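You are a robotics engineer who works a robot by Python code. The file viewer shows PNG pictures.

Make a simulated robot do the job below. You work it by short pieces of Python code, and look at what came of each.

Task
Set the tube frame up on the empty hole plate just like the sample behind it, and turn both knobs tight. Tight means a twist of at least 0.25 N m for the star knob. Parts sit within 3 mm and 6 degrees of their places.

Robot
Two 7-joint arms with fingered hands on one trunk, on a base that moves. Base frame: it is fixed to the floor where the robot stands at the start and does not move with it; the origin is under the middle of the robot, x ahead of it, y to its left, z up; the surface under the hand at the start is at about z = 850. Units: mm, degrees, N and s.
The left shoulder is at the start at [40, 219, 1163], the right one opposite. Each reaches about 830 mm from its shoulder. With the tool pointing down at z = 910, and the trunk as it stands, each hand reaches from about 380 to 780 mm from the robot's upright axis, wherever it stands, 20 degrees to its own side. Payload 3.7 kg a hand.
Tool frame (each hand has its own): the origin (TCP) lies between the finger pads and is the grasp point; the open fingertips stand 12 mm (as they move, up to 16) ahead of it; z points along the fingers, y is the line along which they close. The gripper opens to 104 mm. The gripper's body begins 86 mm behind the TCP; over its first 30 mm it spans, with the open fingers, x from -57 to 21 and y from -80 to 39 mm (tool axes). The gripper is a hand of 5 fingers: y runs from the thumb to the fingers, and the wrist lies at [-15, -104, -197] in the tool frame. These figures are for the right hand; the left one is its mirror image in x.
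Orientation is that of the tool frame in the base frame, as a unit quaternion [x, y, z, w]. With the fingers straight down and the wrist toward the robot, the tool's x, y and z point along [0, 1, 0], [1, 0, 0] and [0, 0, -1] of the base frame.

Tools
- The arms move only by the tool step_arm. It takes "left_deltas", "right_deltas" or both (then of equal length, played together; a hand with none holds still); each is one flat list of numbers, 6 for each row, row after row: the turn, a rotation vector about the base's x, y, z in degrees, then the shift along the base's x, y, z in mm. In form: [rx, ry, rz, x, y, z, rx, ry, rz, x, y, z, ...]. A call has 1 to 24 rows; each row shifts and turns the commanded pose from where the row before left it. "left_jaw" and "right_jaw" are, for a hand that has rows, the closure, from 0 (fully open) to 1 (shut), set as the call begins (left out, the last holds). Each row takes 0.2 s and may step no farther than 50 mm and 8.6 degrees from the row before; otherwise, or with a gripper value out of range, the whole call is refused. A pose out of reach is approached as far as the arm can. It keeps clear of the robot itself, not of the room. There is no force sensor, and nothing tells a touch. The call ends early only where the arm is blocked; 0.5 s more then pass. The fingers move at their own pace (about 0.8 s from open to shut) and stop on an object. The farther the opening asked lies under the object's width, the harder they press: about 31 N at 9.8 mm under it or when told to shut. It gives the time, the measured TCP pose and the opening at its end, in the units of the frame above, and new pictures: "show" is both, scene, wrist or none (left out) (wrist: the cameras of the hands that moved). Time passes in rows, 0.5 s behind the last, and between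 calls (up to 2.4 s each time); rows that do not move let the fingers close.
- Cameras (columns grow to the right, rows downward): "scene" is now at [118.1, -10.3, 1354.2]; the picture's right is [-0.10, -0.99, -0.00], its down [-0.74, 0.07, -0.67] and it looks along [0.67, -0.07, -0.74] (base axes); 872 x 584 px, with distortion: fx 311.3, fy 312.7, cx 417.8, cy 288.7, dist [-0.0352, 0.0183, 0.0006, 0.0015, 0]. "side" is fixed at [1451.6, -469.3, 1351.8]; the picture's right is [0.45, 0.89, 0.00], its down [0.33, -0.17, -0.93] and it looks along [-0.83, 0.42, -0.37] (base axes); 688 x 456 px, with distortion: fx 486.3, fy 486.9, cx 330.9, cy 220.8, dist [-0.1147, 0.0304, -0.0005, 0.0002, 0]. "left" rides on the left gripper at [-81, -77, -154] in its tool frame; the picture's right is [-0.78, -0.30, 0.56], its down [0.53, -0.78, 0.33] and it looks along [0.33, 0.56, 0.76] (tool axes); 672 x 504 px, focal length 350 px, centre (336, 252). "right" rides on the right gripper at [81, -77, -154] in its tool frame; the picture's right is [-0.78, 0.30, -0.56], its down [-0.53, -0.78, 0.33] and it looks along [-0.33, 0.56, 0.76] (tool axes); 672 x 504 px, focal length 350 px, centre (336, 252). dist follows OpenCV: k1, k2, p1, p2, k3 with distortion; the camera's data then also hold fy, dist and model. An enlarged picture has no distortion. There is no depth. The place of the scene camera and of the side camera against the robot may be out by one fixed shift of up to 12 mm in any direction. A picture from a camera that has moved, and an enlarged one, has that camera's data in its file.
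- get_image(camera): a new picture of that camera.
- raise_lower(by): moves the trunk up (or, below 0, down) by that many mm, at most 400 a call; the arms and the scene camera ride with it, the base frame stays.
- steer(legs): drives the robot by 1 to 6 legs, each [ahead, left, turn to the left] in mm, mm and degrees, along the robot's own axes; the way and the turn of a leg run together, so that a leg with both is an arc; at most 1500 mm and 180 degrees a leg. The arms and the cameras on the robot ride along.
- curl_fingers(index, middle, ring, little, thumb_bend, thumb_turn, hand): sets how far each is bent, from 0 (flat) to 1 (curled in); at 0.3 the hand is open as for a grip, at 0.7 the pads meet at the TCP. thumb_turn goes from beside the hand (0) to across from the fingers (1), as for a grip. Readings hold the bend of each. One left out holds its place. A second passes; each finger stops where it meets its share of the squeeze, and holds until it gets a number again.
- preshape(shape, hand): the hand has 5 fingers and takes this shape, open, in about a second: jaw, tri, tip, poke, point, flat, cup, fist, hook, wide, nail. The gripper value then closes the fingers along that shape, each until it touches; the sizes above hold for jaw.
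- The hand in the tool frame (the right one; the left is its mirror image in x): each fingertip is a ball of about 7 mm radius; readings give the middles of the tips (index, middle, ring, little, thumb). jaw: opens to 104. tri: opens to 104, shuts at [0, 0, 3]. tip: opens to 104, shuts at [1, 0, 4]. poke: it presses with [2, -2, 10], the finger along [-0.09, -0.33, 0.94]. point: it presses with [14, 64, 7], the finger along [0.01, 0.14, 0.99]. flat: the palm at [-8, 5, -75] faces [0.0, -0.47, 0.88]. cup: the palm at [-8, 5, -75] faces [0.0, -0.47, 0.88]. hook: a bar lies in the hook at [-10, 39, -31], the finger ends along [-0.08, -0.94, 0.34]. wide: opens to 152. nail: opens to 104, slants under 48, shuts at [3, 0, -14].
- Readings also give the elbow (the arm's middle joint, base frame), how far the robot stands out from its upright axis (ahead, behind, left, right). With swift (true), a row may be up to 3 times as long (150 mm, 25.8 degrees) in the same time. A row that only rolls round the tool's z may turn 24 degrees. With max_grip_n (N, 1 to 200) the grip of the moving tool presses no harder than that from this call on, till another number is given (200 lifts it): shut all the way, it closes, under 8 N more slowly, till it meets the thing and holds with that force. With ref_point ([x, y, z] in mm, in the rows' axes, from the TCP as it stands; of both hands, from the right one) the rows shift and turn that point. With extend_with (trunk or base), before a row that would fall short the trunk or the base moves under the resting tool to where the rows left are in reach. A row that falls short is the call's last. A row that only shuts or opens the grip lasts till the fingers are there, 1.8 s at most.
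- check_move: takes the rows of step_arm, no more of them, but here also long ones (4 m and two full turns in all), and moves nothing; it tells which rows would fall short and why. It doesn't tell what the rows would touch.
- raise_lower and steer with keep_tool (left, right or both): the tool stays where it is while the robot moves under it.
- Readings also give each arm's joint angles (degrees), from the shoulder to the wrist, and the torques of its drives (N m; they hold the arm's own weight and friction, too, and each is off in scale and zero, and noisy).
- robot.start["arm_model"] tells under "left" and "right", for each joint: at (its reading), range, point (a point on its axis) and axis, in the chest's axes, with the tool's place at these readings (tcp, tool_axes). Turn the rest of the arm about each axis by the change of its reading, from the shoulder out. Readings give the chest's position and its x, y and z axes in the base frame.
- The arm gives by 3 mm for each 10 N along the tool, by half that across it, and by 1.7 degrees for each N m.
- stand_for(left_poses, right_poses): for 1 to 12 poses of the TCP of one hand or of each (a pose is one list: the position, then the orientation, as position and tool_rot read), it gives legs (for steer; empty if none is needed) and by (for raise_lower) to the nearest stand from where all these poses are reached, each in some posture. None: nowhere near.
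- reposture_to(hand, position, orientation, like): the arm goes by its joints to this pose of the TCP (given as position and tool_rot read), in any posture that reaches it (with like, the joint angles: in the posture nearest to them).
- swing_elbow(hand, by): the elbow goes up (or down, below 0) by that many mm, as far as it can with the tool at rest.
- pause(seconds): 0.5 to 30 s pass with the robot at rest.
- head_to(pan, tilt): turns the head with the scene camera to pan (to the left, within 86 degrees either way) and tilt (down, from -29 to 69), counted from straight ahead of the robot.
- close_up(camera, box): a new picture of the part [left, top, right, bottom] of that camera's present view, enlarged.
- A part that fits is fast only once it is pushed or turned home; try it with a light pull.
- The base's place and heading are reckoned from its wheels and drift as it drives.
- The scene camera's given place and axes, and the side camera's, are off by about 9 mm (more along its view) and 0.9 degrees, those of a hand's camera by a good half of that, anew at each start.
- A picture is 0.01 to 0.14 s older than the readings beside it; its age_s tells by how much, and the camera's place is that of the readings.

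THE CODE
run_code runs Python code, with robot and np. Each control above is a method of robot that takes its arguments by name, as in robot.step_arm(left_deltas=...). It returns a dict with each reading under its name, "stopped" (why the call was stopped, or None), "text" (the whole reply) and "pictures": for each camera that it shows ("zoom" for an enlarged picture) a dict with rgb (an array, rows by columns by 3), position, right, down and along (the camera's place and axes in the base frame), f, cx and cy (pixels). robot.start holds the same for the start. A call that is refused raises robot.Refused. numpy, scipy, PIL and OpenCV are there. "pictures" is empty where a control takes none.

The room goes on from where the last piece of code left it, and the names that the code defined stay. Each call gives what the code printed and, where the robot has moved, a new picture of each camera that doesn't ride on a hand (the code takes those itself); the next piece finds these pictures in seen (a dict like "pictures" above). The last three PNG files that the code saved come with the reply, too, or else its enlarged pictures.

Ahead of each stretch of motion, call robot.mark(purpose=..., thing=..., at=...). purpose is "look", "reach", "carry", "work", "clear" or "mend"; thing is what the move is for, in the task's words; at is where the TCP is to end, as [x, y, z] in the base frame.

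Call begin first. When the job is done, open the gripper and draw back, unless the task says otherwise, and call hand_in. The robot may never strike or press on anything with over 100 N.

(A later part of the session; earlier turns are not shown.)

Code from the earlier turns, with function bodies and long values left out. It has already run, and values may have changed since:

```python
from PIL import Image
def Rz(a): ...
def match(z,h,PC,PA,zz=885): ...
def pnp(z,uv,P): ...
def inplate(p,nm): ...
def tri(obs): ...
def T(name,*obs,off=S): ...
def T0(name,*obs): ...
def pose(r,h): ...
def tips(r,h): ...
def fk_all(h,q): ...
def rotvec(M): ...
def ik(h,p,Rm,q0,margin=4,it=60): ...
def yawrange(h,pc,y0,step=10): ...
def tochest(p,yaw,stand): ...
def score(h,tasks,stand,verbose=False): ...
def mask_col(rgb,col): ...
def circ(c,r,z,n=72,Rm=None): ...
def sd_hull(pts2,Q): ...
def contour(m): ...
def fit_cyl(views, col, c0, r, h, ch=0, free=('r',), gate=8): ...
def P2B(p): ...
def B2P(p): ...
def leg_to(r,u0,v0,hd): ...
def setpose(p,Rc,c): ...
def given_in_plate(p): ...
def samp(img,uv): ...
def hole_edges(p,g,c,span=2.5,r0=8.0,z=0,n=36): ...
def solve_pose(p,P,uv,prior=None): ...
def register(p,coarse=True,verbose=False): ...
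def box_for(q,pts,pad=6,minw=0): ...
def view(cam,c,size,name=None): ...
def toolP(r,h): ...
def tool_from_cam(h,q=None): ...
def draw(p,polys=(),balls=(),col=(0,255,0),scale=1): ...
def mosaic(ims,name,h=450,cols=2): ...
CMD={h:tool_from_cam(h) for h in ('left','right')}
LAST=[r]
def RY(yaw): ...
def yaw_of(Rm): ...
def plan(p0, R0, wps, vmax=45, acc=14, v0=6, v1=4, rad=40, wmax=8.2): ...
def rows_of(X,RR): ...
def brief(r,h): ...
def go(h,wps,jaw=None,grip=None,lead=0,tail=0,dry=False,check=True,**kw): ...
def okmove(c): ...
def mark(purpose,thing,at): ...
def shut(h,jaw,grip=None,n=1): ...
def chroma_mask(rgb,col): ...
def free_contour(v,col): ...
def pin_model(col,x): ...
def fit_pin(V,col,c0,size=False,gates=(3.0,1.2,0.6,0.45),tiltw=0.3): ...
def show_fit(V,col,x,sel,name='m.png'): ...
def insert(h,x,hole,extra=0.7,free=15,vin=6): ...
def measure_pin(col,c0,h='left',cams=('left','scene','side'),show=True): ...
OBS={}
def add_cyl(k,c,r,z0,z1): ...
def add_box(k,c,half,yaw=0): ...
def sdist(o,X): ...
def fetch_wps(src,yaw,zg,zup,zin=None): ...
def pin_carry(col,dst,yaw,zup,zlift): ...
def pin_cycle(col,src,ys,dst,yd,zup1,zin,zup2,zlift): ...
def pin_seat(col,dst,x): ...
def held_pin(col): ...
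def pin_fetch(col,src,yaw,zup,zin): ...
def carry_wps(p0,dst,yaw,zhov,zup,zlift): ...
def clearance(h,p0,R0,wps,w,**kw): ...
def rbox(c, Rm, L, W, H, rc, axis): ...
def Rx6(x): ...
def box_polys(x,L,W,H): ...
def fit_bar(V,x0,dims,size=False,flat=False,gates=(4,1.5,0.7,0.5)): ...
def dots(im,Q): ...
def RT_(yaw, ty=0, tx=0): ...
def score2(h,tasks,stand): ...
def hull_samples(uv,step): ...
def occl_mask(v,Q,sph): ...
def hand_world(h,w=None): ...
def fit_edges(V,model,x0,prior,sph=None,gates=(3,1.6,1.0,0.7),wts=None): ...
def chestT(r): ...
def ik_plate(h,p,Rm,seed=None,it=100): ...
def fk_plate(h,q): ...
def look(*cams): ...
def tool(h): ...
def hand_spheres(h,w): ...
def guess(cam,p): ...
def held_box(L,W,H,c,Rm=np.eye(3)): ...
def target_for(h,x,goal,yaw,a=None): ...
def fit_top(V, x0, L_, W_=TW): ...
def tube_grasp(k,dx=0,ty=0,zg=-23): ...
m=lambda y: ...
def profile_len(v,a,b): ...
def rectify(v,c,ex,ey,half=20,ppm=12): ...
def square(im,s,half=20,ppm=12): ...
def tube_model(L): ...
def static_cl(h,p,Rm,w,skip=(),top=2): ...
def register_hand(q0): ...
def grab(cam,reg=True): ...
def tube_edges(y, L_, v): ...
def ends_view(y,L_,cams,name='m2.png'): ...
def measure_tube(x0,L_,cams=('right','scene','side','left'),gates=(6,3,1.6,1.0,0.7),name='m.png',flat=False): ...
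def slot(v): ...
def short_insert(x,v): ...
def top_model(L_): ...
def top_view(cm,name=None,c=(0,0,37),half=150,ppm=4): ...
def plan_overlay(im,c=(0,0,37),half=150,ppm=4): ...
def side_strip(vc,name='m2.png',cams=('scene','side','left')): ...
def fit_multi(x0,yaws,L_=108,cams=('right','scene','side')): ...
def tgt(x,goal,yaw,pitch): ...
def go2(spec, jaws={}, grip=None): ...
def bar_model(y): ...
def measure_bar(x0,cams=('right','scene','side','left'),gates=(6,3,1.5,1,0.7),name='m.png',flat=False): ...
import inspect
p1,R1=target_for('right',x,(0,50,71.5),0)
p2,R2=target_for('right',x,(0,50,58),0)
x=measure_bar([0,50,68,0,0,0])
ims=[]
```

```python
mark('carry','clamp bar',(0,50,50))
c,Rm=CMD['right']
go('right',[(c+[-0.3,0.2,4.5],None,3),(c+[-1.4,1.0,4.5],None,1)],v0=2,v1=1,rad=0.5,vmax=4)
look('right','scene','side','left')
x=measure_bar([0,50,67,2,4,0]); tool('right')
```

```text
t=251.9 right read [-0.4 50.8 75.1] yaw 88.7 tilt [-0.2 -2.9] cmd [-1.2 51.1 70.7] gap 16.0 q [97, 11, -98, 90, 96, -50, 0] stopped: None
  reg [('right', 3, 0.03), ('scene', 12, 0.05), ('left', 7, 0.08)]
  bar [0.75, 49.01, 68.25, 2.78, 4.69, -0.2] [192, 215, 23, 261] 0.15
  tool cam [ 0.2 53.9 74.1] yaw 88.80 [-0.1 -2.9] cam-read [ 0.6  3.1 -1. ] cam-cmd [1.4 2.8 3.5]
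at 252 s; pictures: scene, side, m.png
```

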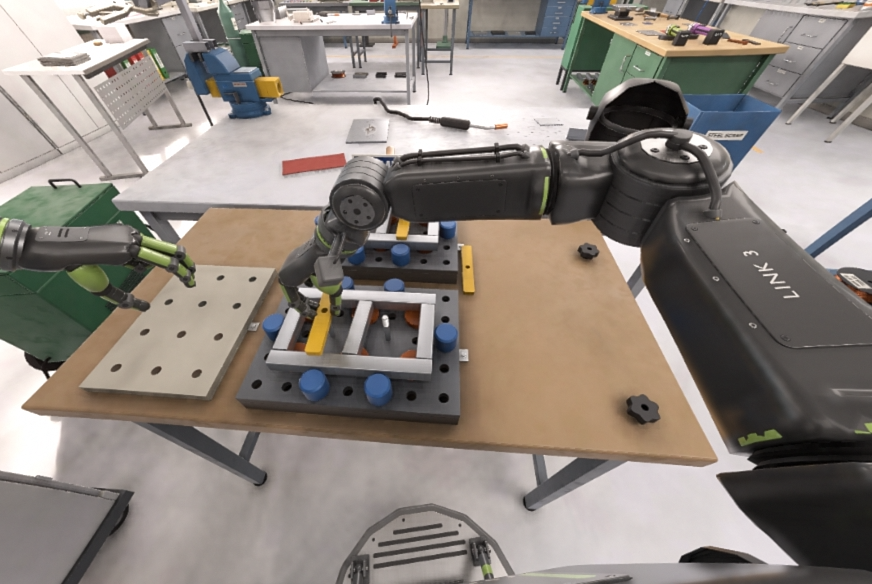

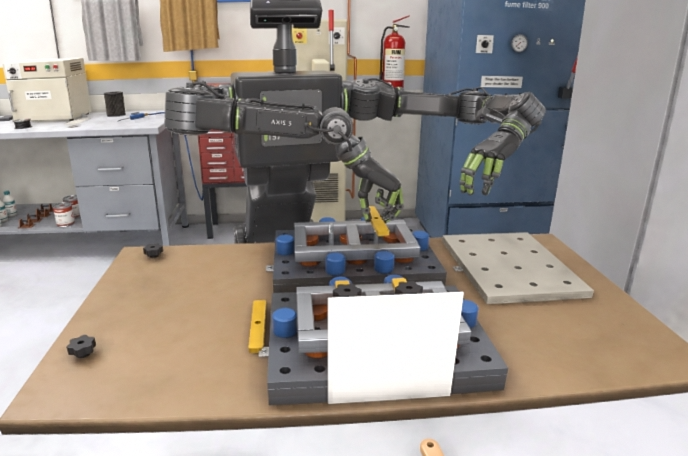

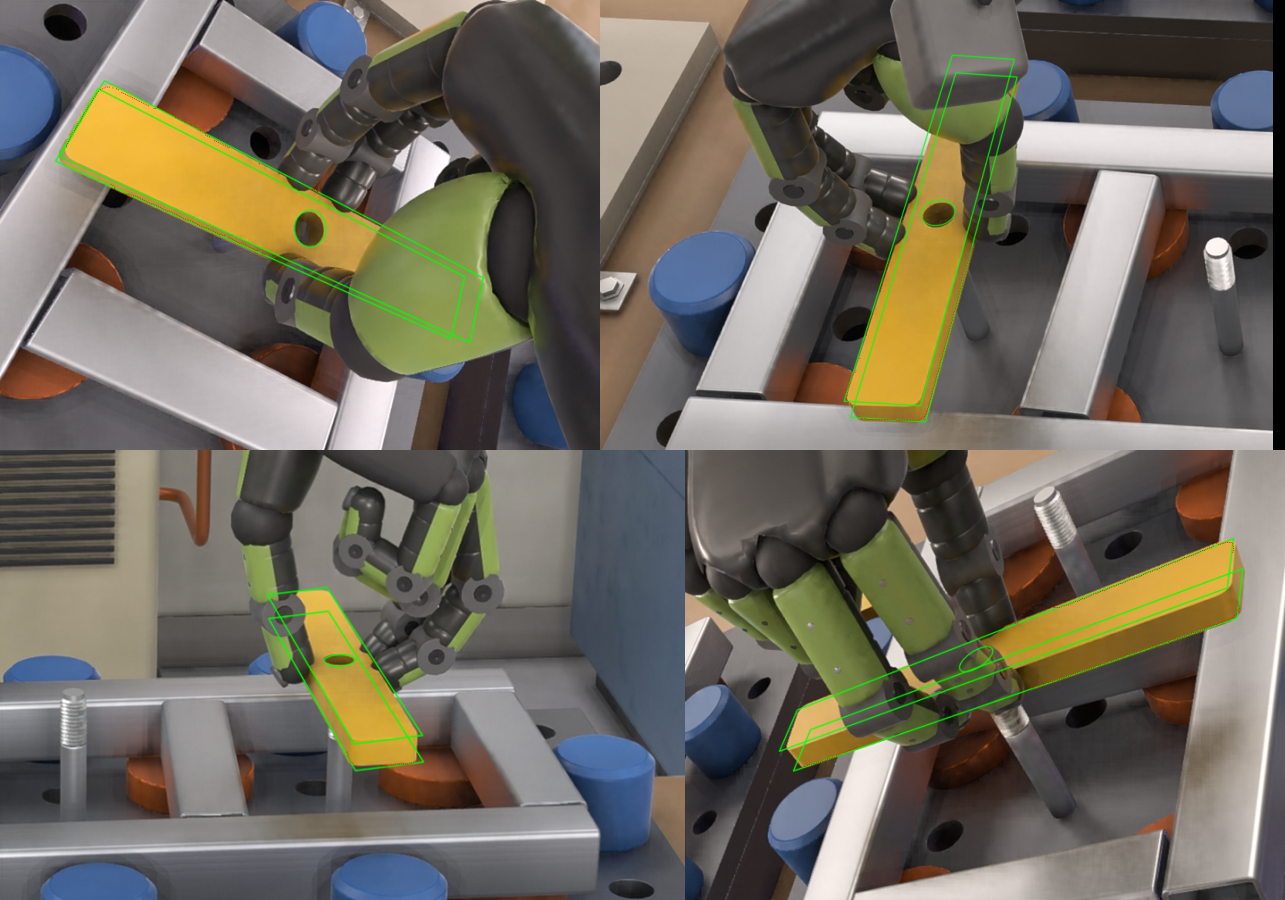

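```python
ims=[]
for c,cen in (('left',(0,50,40)),('scene',(0,50,30)),('side',(0,50,50)),('left',(0,-50,45))):
    v=view(c,cen,70)
    s=np.sign(cen[1])*50
    ims.append(draw(v,[circ((0,s,z),5,0) for z in (0,20,40,63.3)]))
mosaic(ims,'n.png')
v=view('right',(0,50,66),30)
Image.fromarray(np.clip(np.asarray(draw(v,[circ(x[:3],5.8,5,Rm=Rx6(x)),circ(x[:3],5.8,-5,Rm=Rx6(x)),circ((0,50,63.3),4,0)])).astype(float)*1.6,0,255).astype(np.uint8)).save('o.png')
```

```text
at 252 s; pictures: n.png, o.png
```

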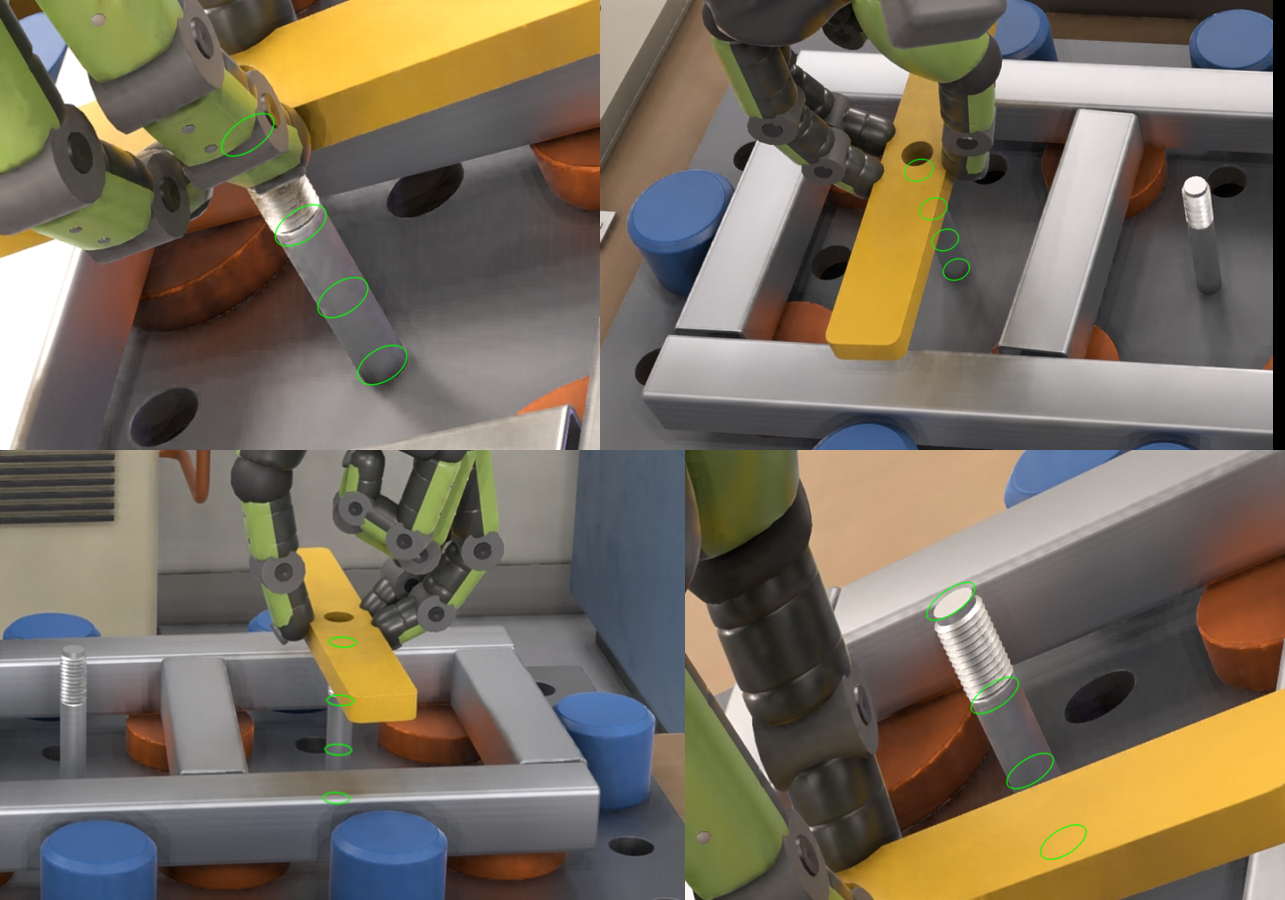

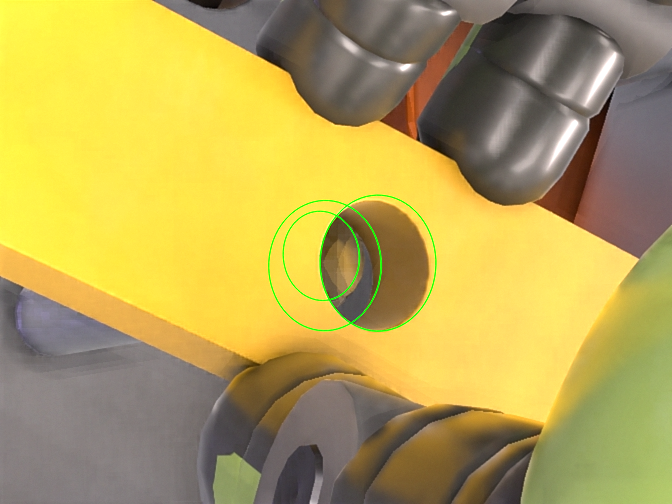

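```python
c,Rm=CMD['right']
go('right',[(c+[-0.1,1.0,2.3],None,2)],v0=2,v1=1,rad=0.5,vmax=4)
look('right','scene','side','left')
x=measure_bar([0,50,67,2,4,0]); tool('right')
def hole_pic(x,s,name='o.png'):
    v=view('right',(0,s,66),30)
    Image.fromarray(np.clip(np.asarray(draw(v,[circ(x[:3],5.5,5,Rm=Rx6(x)),circ(x[:3],5.5,-5,Rm=Rx6(x)),circ((0,s,63.3),4,0)])).astype(float)*1.4,0,255).astype(np.uint8)).save(name)
    print('  hole bottom',(x[:3]+Rx6(x)@[0,0,-5]).round(2).tolist())
hole_pic(x,50)
```

```text
t=252.7 right read [-0.3 52.5 73.3] yaw 89.0 tilt [-0.2 -3.2] cmd [-1.3 52.1 73. ] gap 16.1 q [97, 11, -98, 90, 96, -50, 1] stopped: None
  reg [('right', 3, 0.04), ('scene', 12, 0.04), ('left', 6, 0.05)]
  bar [0.29, 50.56, 64.73, 1.74, 3.18, -0.3] [185, 216, 41, 284] 0.14
  tool cam [-0.8 55.1 71.5] yaw 88.93 [-0.2 -3.1] cam-read [-0.5  2.7 -1.8] cam-cmd [ 0.5  3.  -1.4]
  hole bottom [0.31, 50.84, 59.74]
at 253 s; pictures: scene, side, m.png, o.png
```

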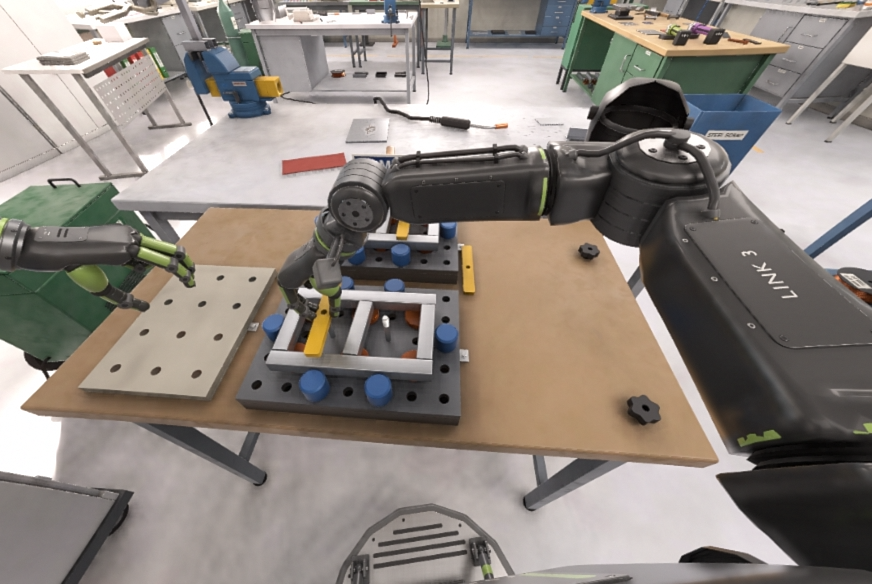

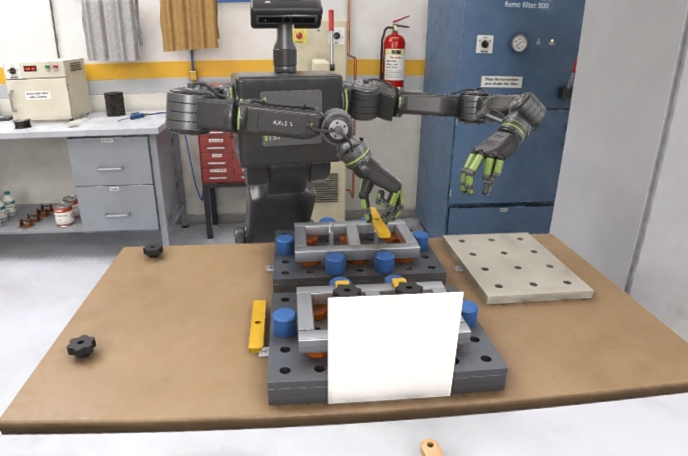

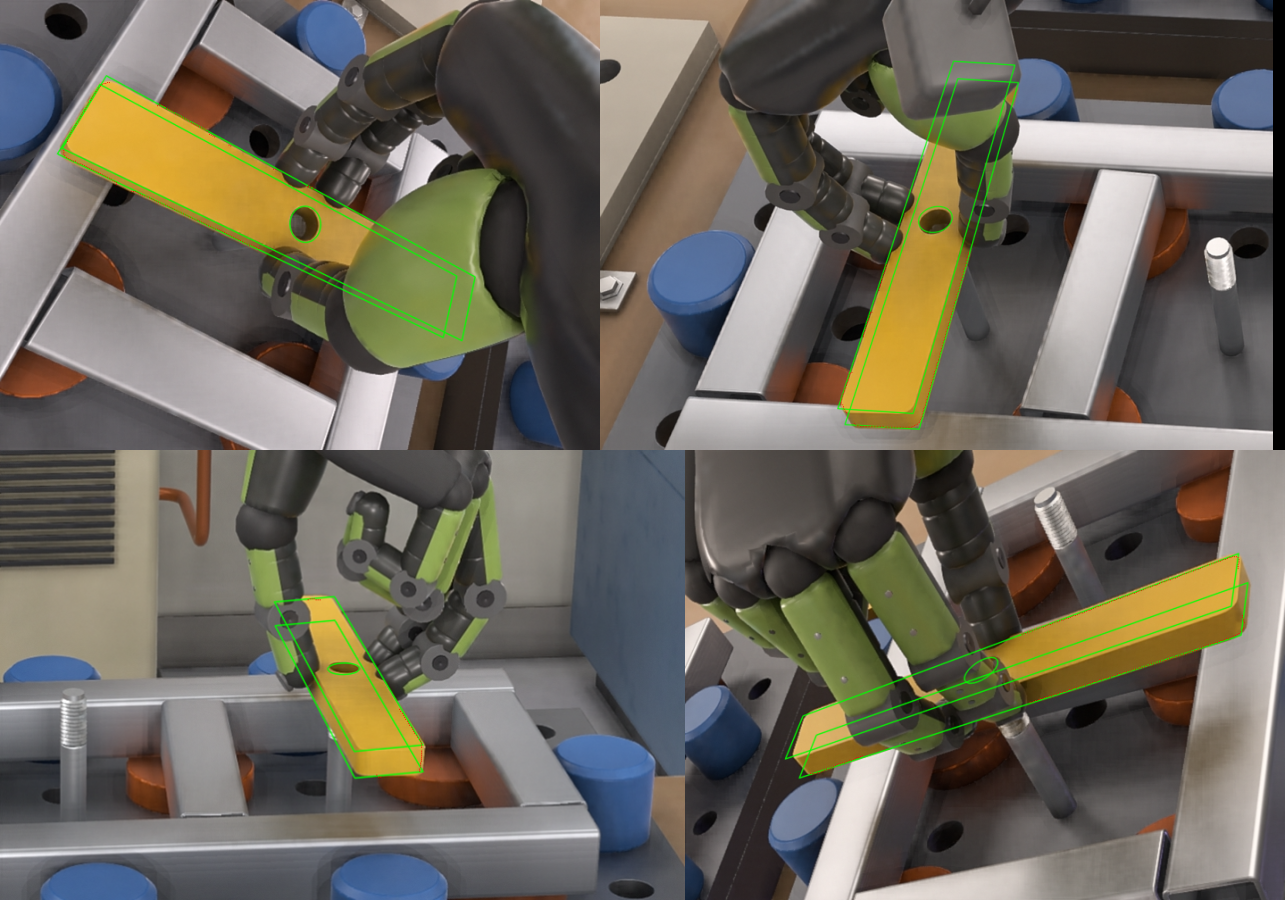

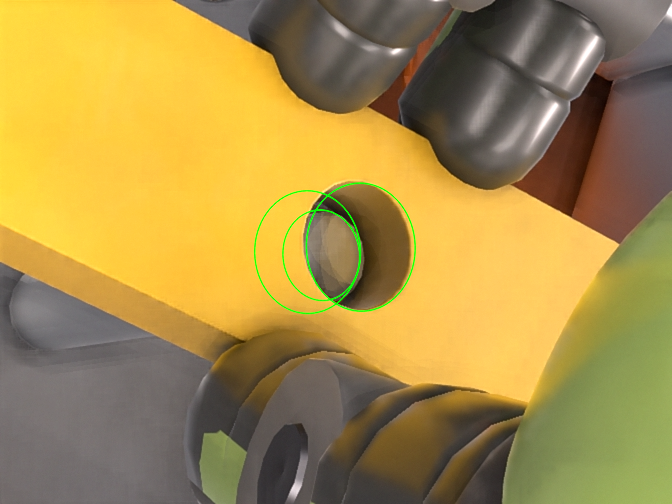

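```python
xx=x.copy(); xx[4]*=0.6
p2,R2=target_for('right',xx,(0,50,41.8),0.3)
print(p2, yaw_of(R2), np.degrees(R2[:2,2]))
go('right',[(p2,R2,5)],v0=2.5,v1=2,vmax=5,acc=3,wmax=2.5)
look('right','scene','side','left')
x=measure_bar([0,50,43,0,0,0]); tool('right')
```

```text
[-1.5 51.8 49.9] 87.44908670349416 [-0.6 -4.9]
t=254.4 right read [-1.2 52.5 50.1] yaw 87.4 tilt [-0.8 -5. ] cmd [-1.5 51.8 49.9] gap 16.6 q [96, 9, -101, 89, 95, -48, 3] stopped: None
  reg [('right', 3, 0.01), ('scene', 12, 0.05), ('left', 6, 0.07)]
  bar [0.19, 50.19, 42.84, -2.21, 2.33, -0.41] [191, 166, 66, 259] 0.17
  tool cam [-0.6 54.7 49.6] yaw 87.38 [-0.7 -5. ] cam-read [ 0.7  2.2 -0.5] cam-cmd [ 0.9  2.9 -0.3]
at 254 s; pictures: scene, side, m.png
```

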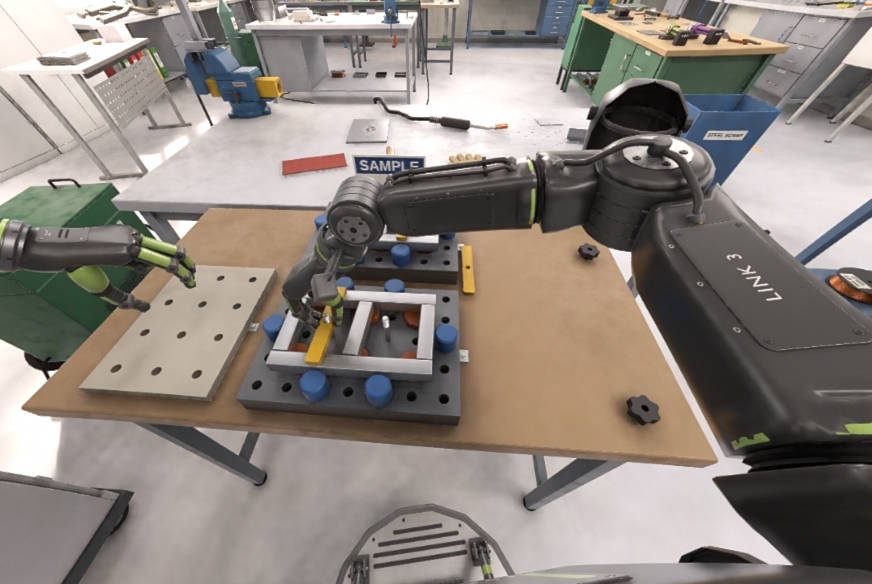

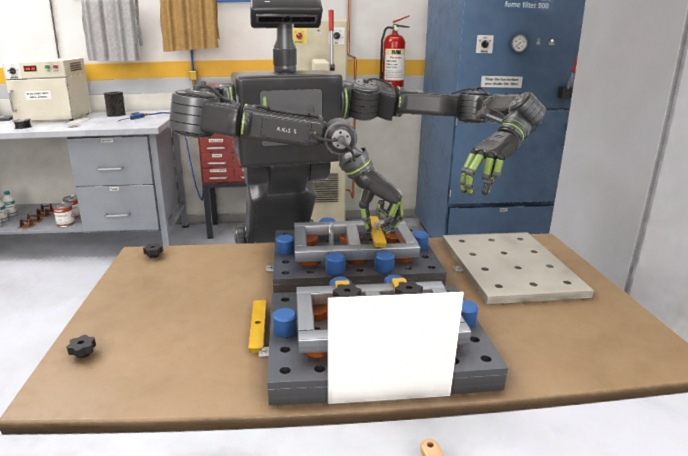

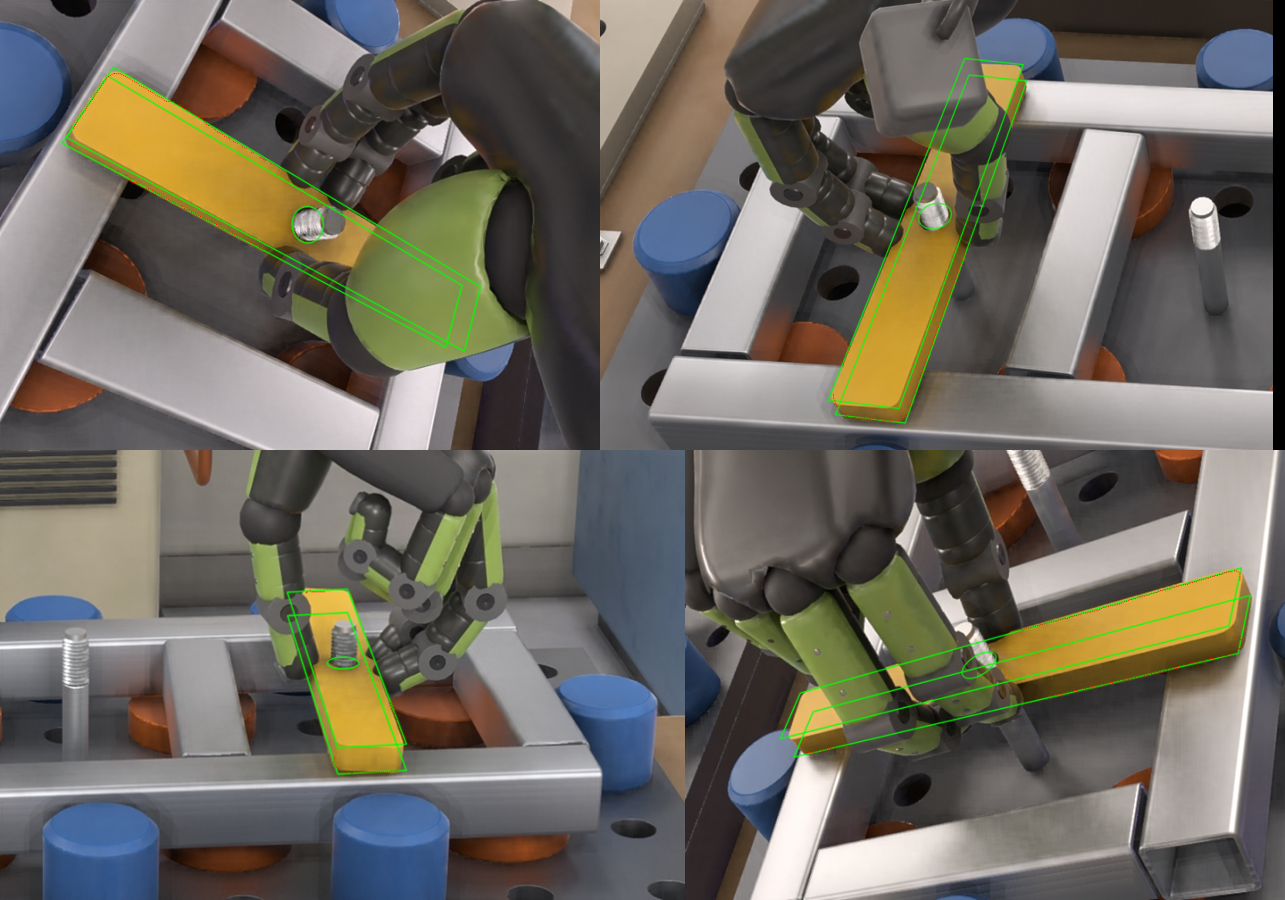

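```python
c,Rm=CMD['right']
go('right',[(c+[0.2,0,-0.3],Rz(2.6)@Rm,3)],v0=2,v1=2,vmax=4,wmax=2.5)
look('right','scene','side','left')
x=measure_bar(x); tool('right')
```

```text
t=255.1 right read [-1.5 52.6 50.2] yaw 90.1 tilt [-0.5 -5.1] cmd [-1.3 51.8 49.6] gap 15.4 q [95, 9, -100, 88, 97, -49, -2] stopped: None
  reg [('right', 3, 0.06), ('scene', 12, 0.04), ('left', 5, 0.06)]
  bar [0.03, 50.27, 42.73, 1.02, 1.63, -0.25] [168, 162, 56, 270] 0.13
  tool cam [-0.9 54.9 49.2] yaw 90.09 [-0.5 -5. ] cam-read [ 0.6  2.3 -1. ] cam-cmd [ 0.3  3.1 -0.4]
at 255 s; pictures: scene, side, m.png
```

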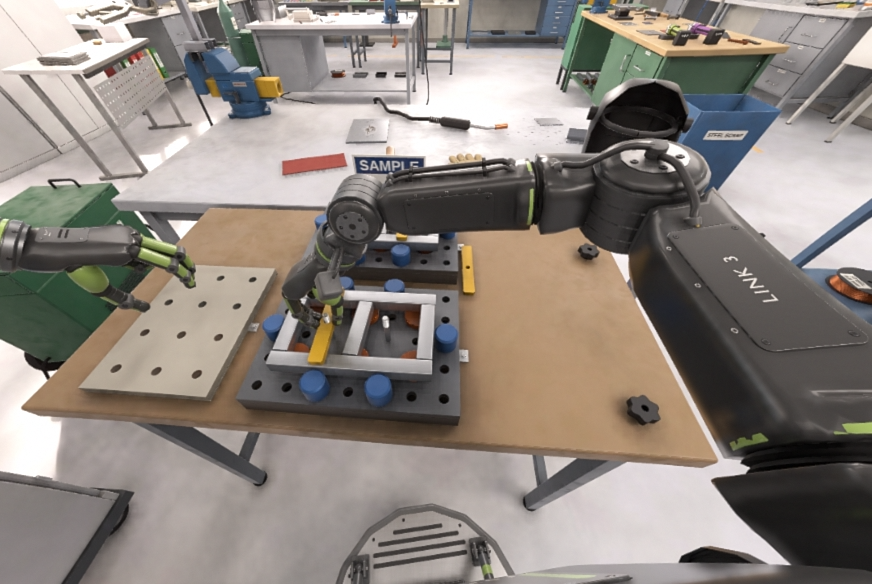

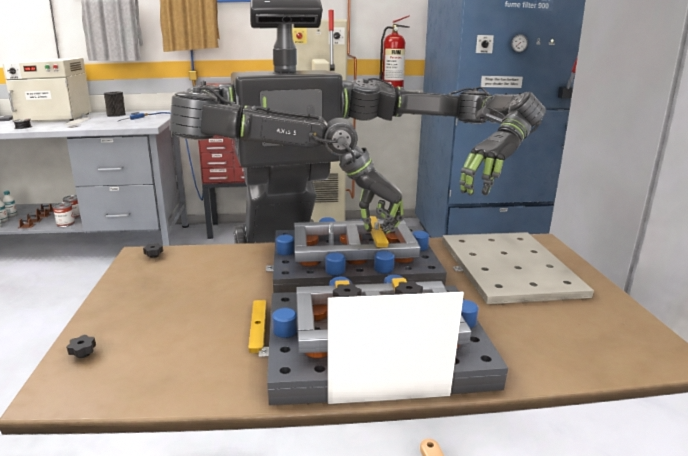

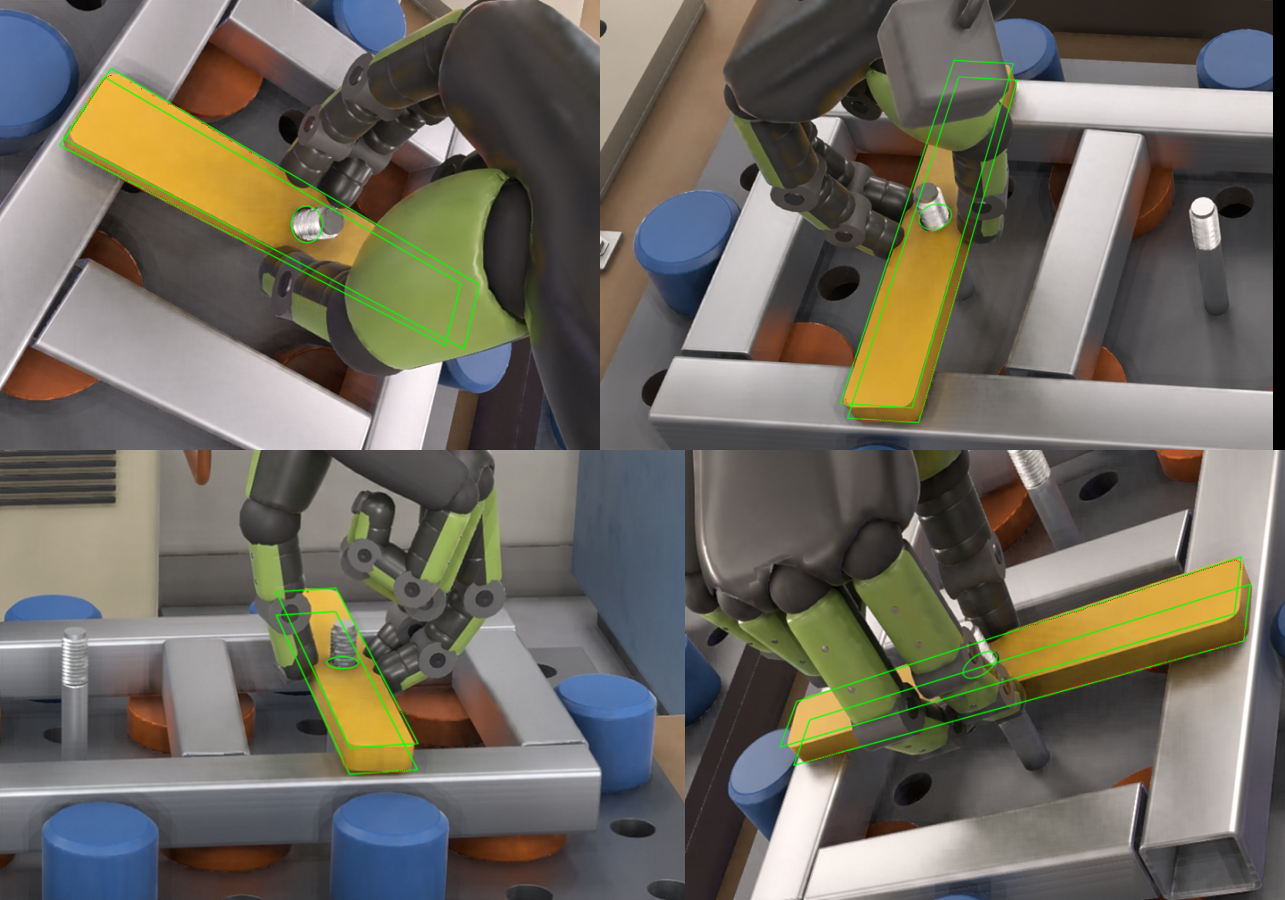

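```python
OBS['barL']=('b',np.array([0,50.2,42.]),np.array([77,12,5.]),1)
xb=measure_bar([227.7,-200.5,-36.7,1,0,0],cams=('scene','side'),flat=True)
w=27; tipI=np.array([9,w,4.])
for yaw in (45,60,70,80,90):
    for ty,tx in ((-15,0),(-20,0),(-20,-4),(-20,4),(-25,-4)):
        Rm=RT_(yaw,ty,tx); p=np.array([227.7,-200.5,-31.7+4.3])-Rm@tipI
        th=p+Rm@[0,-w,3]; md=p+Rm@[-9,w,4]
        print(yaw,ty,tx,p.round(1),static_cl('right',p,Rm,w,skip=('barF',),top=3),'thumb',th.round(1),'mid',md.round(1))
```

```text
bar [227.85, -199.81, -36.82, 0.48, -0.0, -0.33] [63, 211] 0.09
45 -15 0 [ 214.  -225.   -21.2] [(2.3, 'splate'), (2.8, 'sframe'), (6.8, 'table')] thumb [ 195.5 -244.6  -24.1] mid [ 240.  -212.8  -22.7]
45 -20 0 [ 213.6 -224.6  -20.6] [(-1.2, 'sframe'), (0.3, 'splate'), (6.8, 'table')] thumb [ 195.3 -244.4  -23.4] mid [ 239.7 -212.5  -21.2]
45 -20 -4 [ 213.3 -224.9  -22.5] [(1.9, 'splate'), (2.0, 'sframe'), (6.8, 'table')] thumb [ 195.1 -244.5  -27.2] mid [ 239.4 -212.8  -21.3]
45 -20 4 [ 214.  -224.2  -18.7] [(-4.3, 'sframe'), (-1.3, 'splate'), (6.8, 'table')] thumb [ 195.5 -244.1  -19.6] mid [ 240.  -212.2  -21.3]
45 -25 -4 [ 212.9 -224.5  -21.9] [(-2.0, 'sframe'), (-0.2, 'splate'), (6.8, 'table')] thumb [ 194.8 -244.3  -26.5] mid [ 238.9 -212.4  -19.8]
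60 -15 0 [ 220.8 -227.7  -21.2] [(2.6, 'splate'), (4.9, 'sframe'), (6.8, 'table')] thumb [ 208.  -251.5  -24.1] mid [ 242.8 -209.2  -22.7]
60 -20 0 [ 220.3 -227.4  -20.6] [(1.1, 'splate'), (3.1, 'sframe'), (6.8, 'table')] thumb [ 207.7 -251.3  -23.4] mid [ 242.3 -209.   -21.2]
60 -20 -4 [ 220.1 -227.8  -22.5] [(3.0, 'splate'), (5.6, 'sframe'), (6.8, 'table')] thumb [ 207.7 -251.5  -27.2] mid [ 242.1 -209.3  -21.3]
60 -20 4 [ 220.6 -227.   -18.7] [(-0.8, 'splate'), (-0.7, 'sframe'), (6.8, 'table')] thumb [ 207.9 -251.   -19.6] mid [ 242.6 -208.6  -21.3]
60 -25 -4 [ 219.6 -227.5  -21.9] [(1.5, 'splate'), (3.9, 'sframe'), (6.8, 'table')] thumb [ 207.3 -251.3  -26.5] mid [ 241.6 -209.1  -19.8]
70 -15 0 [ 225.7 -228.5  -21.2] [(3.3, 'splate'), (4.1, 'sframe'), (6.8, 'table')] thumb [ 217.2 -254.1  -24.1] mid [ 244.  -206.4  -22.7]
70 -20 0 [ 225.1 -228.3  -20.6] [(2.2, 'splate'), (2.8, 'sframe'), (6.8, 'table')] thumb [ 216.9 -254.   -23.4] mid [ 243.6 -206.3  -21.2]
70 -20 -4 [ 225.  -228.7  -22.5] [(4.3, 'splate'), (5.7, 'sframe'), (6.8, 'table')] thumb [ 216.8 -254.2  -27.2] mid [ 243.4 -206.7  -21.3]
70 -20 4 [ 225.3 -227.8  -18.7] [(0.0, 'sframe'), (0.2, 'splate'), (6.8, 'table')] thumb [ 217.  -253.6  -19.6] mid [ 243.7 -205.9  -21.3]
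70 -25 -4 [ 224.4 -228.5  -21.9] [(3.2, 'splate'), (4.4, 'sframe'), (6.8, 'table')] thumb [ 216.4 -254.1  -26.5] mid [ 242.8 -206.6  -19.8]
80 -15 0 [ 230.6 -228.4  -21.2] [(1.8, 'sframe'), (1.9, 'splate'), (6.8, 'table')] thumb [ 226.6 -255.1  -24.1] mid [ 244.8 -203.5  -22.7]
80 -20 0 [ 230.  -228.3  -20.6] [(1.1, 'sframe'), (2.0, 'splate'), (6.8, 'table')] thumb [ 226.3 -255.1  -23.4] mid [ 244.4 -203.4  -21.2]
80 -20 -4 [ 229.9 -228.7  -22.5] [(4.0, 'splate'), (4.1, 'sframe'), (6.8, 'table')] thumb [ 226.3 -255.2  -27.2] mid [ 244.3 -203.9  -21.3]
80 -20 4 [ 230.1 -227.8  -18.7] [(-1.8, 'sframe'), (-0.7, 'splate'), (6.8, 'table')] thumb [ 226.4 -254.7  -19.6] mid [ 244.4 -203.   -21.3]
80 -25 -4 [ 229.3 -228.7  -21.9] [(3.5, 'sframe'), (3.6, 'splate'), (6.8, 'table')] thumb [ 225.9 -255.2  -26.5] mid [ 243.7 -203.9  -19.8]
90 -15 0 [ 235.4 -227.5  -21.2] [(0.0, 'sframe'), (0.1, 'splate'), (6.8, 'table')] thumb [ 236.1 -254.5  -24.1] mid [ 245.1 -200.5  -22.7]
90 -20 0 [ 234.8 -227.5  -20.6] [(0.0, 'sframe'), (0.1, 'splate'), (6.8, 'table')] thumb [ 235.8 -254.5  -23.4] mid [ 244.6 -200.5  -21.2]
90 -20 -4 [ 234.8 -227.9  -22.5] [(2.0, 'splate'), (3.1, 'sframe'), (6.8, 'table')] thumb [ 235.8 -254.6  -27.2] mid [ 244.6 -200.9  -21.3]
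90 -20 4 [ 234.8 -227.   -18.7] [(-3.0, 'sframe'), (-1.8, 'splate'), (6.8, 'table')] thumb [ 235.8 -254.1  -19.6] mid [ 244.6 -200.1  -21.3]
90 -25 -4 [ 234.2 -228.   -21.9] [(2.1, 'splate'), (3.1, 'sframe'), (6.8, 'table')] thumb [ 235.4 -254.7  -26.5] mid [ 244.  -201.   -19.8]
at 255 s; pictures: m.png
```

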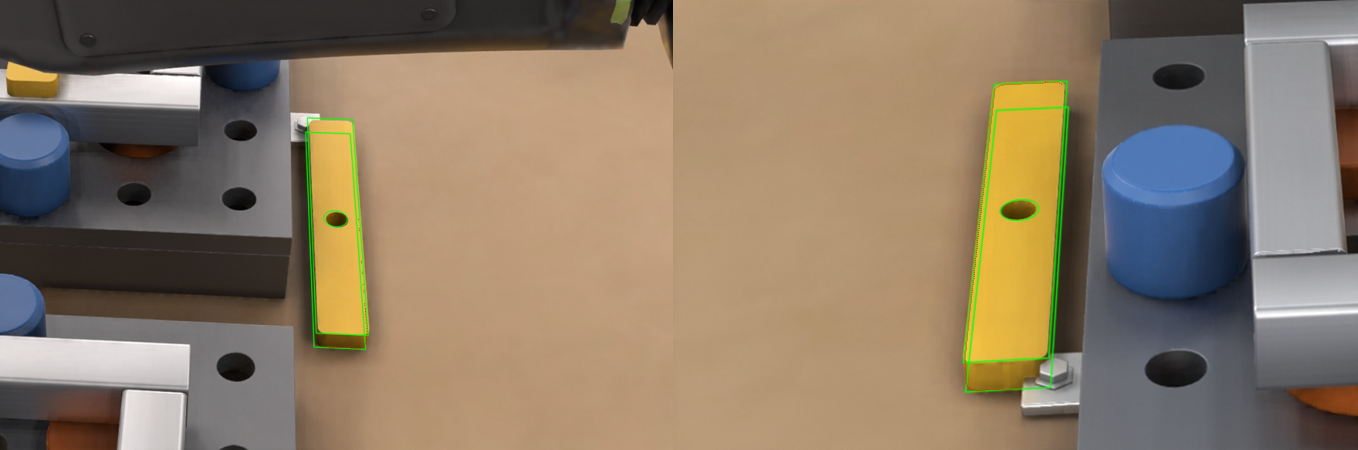

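```python
w=26.5; tipI=np.array([9,w,4.]); Rd=RT_(66,-16,-3)
hole=np.array([227.8,-200.0,-31.8]); pd=hole+[0,0,4.3]-Rd@tipI
c,Rm=CMD['right']
wps=[(c+[0,0,48],None,22),((200,-235,75),Rd),(pd+[0,-1,30],Rd,25),(pd+[0,0,11],Rd,10)]
print(pd)
print(clearance('right',c,Rm,wps,w,skip=('barL',),top=6))
go('right',wps,lead=2,dry=True)
print(ik_plate('right',pd+[0,-42,0],Rd)); print(ik_plate('right',np.array([228,-242,-30.]),RT_(90,0,-1.2)))
```

```text
[ 223.8 -227.5  -22.6]
[(6.2, 'sframe', [225.0, -228.0, -12.0]), (6.7, 'splate', [225.0, -228.0, -12.0]), (7.4, 'barF', [225.0, -228.0, -12.0]), (10.1, 'mid short', [-0.0, 52.0, 50.0]), (12.3, 'studL', [-0.0, 52.0, 50.0]), (13.0, 'left short', [-0.0, 52.0, 50.0])]
19 rows every row is in reach
right fingertips at the last pose, as now bent (base frame): [[727.0, -254.0, 875.0], [739.0, -265.0, 880.0], [720.0, -278.0, 950.0], [726.0, -286.0, 958.0], [709.0, -282.0, 877.0]]
(array([ 54.8,  47. , -55.8,  83.9,  72.2, -51.7, -32.6]), np.float64(3.8657704262548816e-13))
(array([ 66.9,  28.6, -55.8,  44. ,  96.5, -77.8, -73.5]), np.float64(2.0691316789454157e-13))
at 255 s; pictures: scene, side
```

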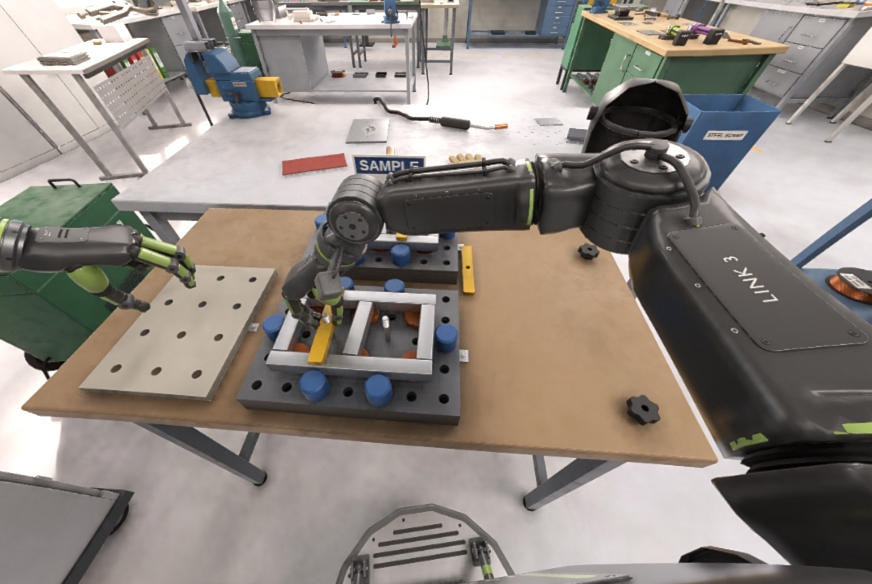

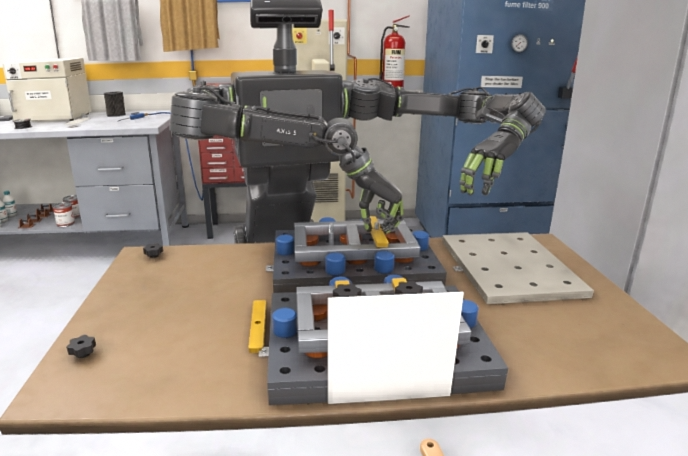

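```python
mark('clear','clamp bar',(-1,52,98))
shut('right',0.64)
mark('reach','second clamp bar',pd)
go('right',wps)
look('right','scene','side','left')
tool('right'); print(LAST[0]['right_fingertips'])
xl=measure_bar([0,50,42,1,0,0],cams=('scene','side','left'),flat=True,name='n.png')
xb=measure_bar(xb,cams=('right','scene','side'),flat=True)
```

```text
t=256.6 right read [-1.6 52.8 50.1] yaw 90.1 tilt [-0.5 -5.1] cmd [-1.3 51.8 49.6] gap 38.3 q [95, 9, -100, 87, 97, -50, -2] stopped: None
  tips [[9.1, 26.1, 3.3], [-9.0, 26.2, 3.6], [-24.6, -6.0, -57.0], [-35.6, -8.3, -61.9], [1.0, -27.1, 2.6]]
t=260.4 right read [ 222.8 -226.9  -10.7] yaw 66.2 tilt [15.6 -4. ] cmd [ 223.8 -227.5  -11.6] gap 38.2 q [88, 46, -105, 85, 85, -31, -17] stopped: None
  reg [('right', 3, 0.06), ('scene', 14, 0.05), ('left', 6, 0.07)]
  tool cam [ 223.4 -225.5  -11. ] yaw 66.10 [15.7 -3.8] cam-read [ 0.6  1.3 -0.3] cam-cmd [-0.4  2.   0.5]
[[9.1, 26.1, 3.3], [-9.0, 26.2, 3.6], [-25.4, -6.9, -56.2], [-35.6, -8.3, -61.9], [1.0, -27.1, 2.6]]
  bar [0.18, 50.03, 41.79, 1.76, 3.93, -0.53] [232, 85, 385] 0.16
  bar [228.14, -200.06, -37.26, 0.56, -0.0, -0.75] [322, 49, 154] 0.12
at 260 s; pictures: scene, side, n.png, m.png
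```

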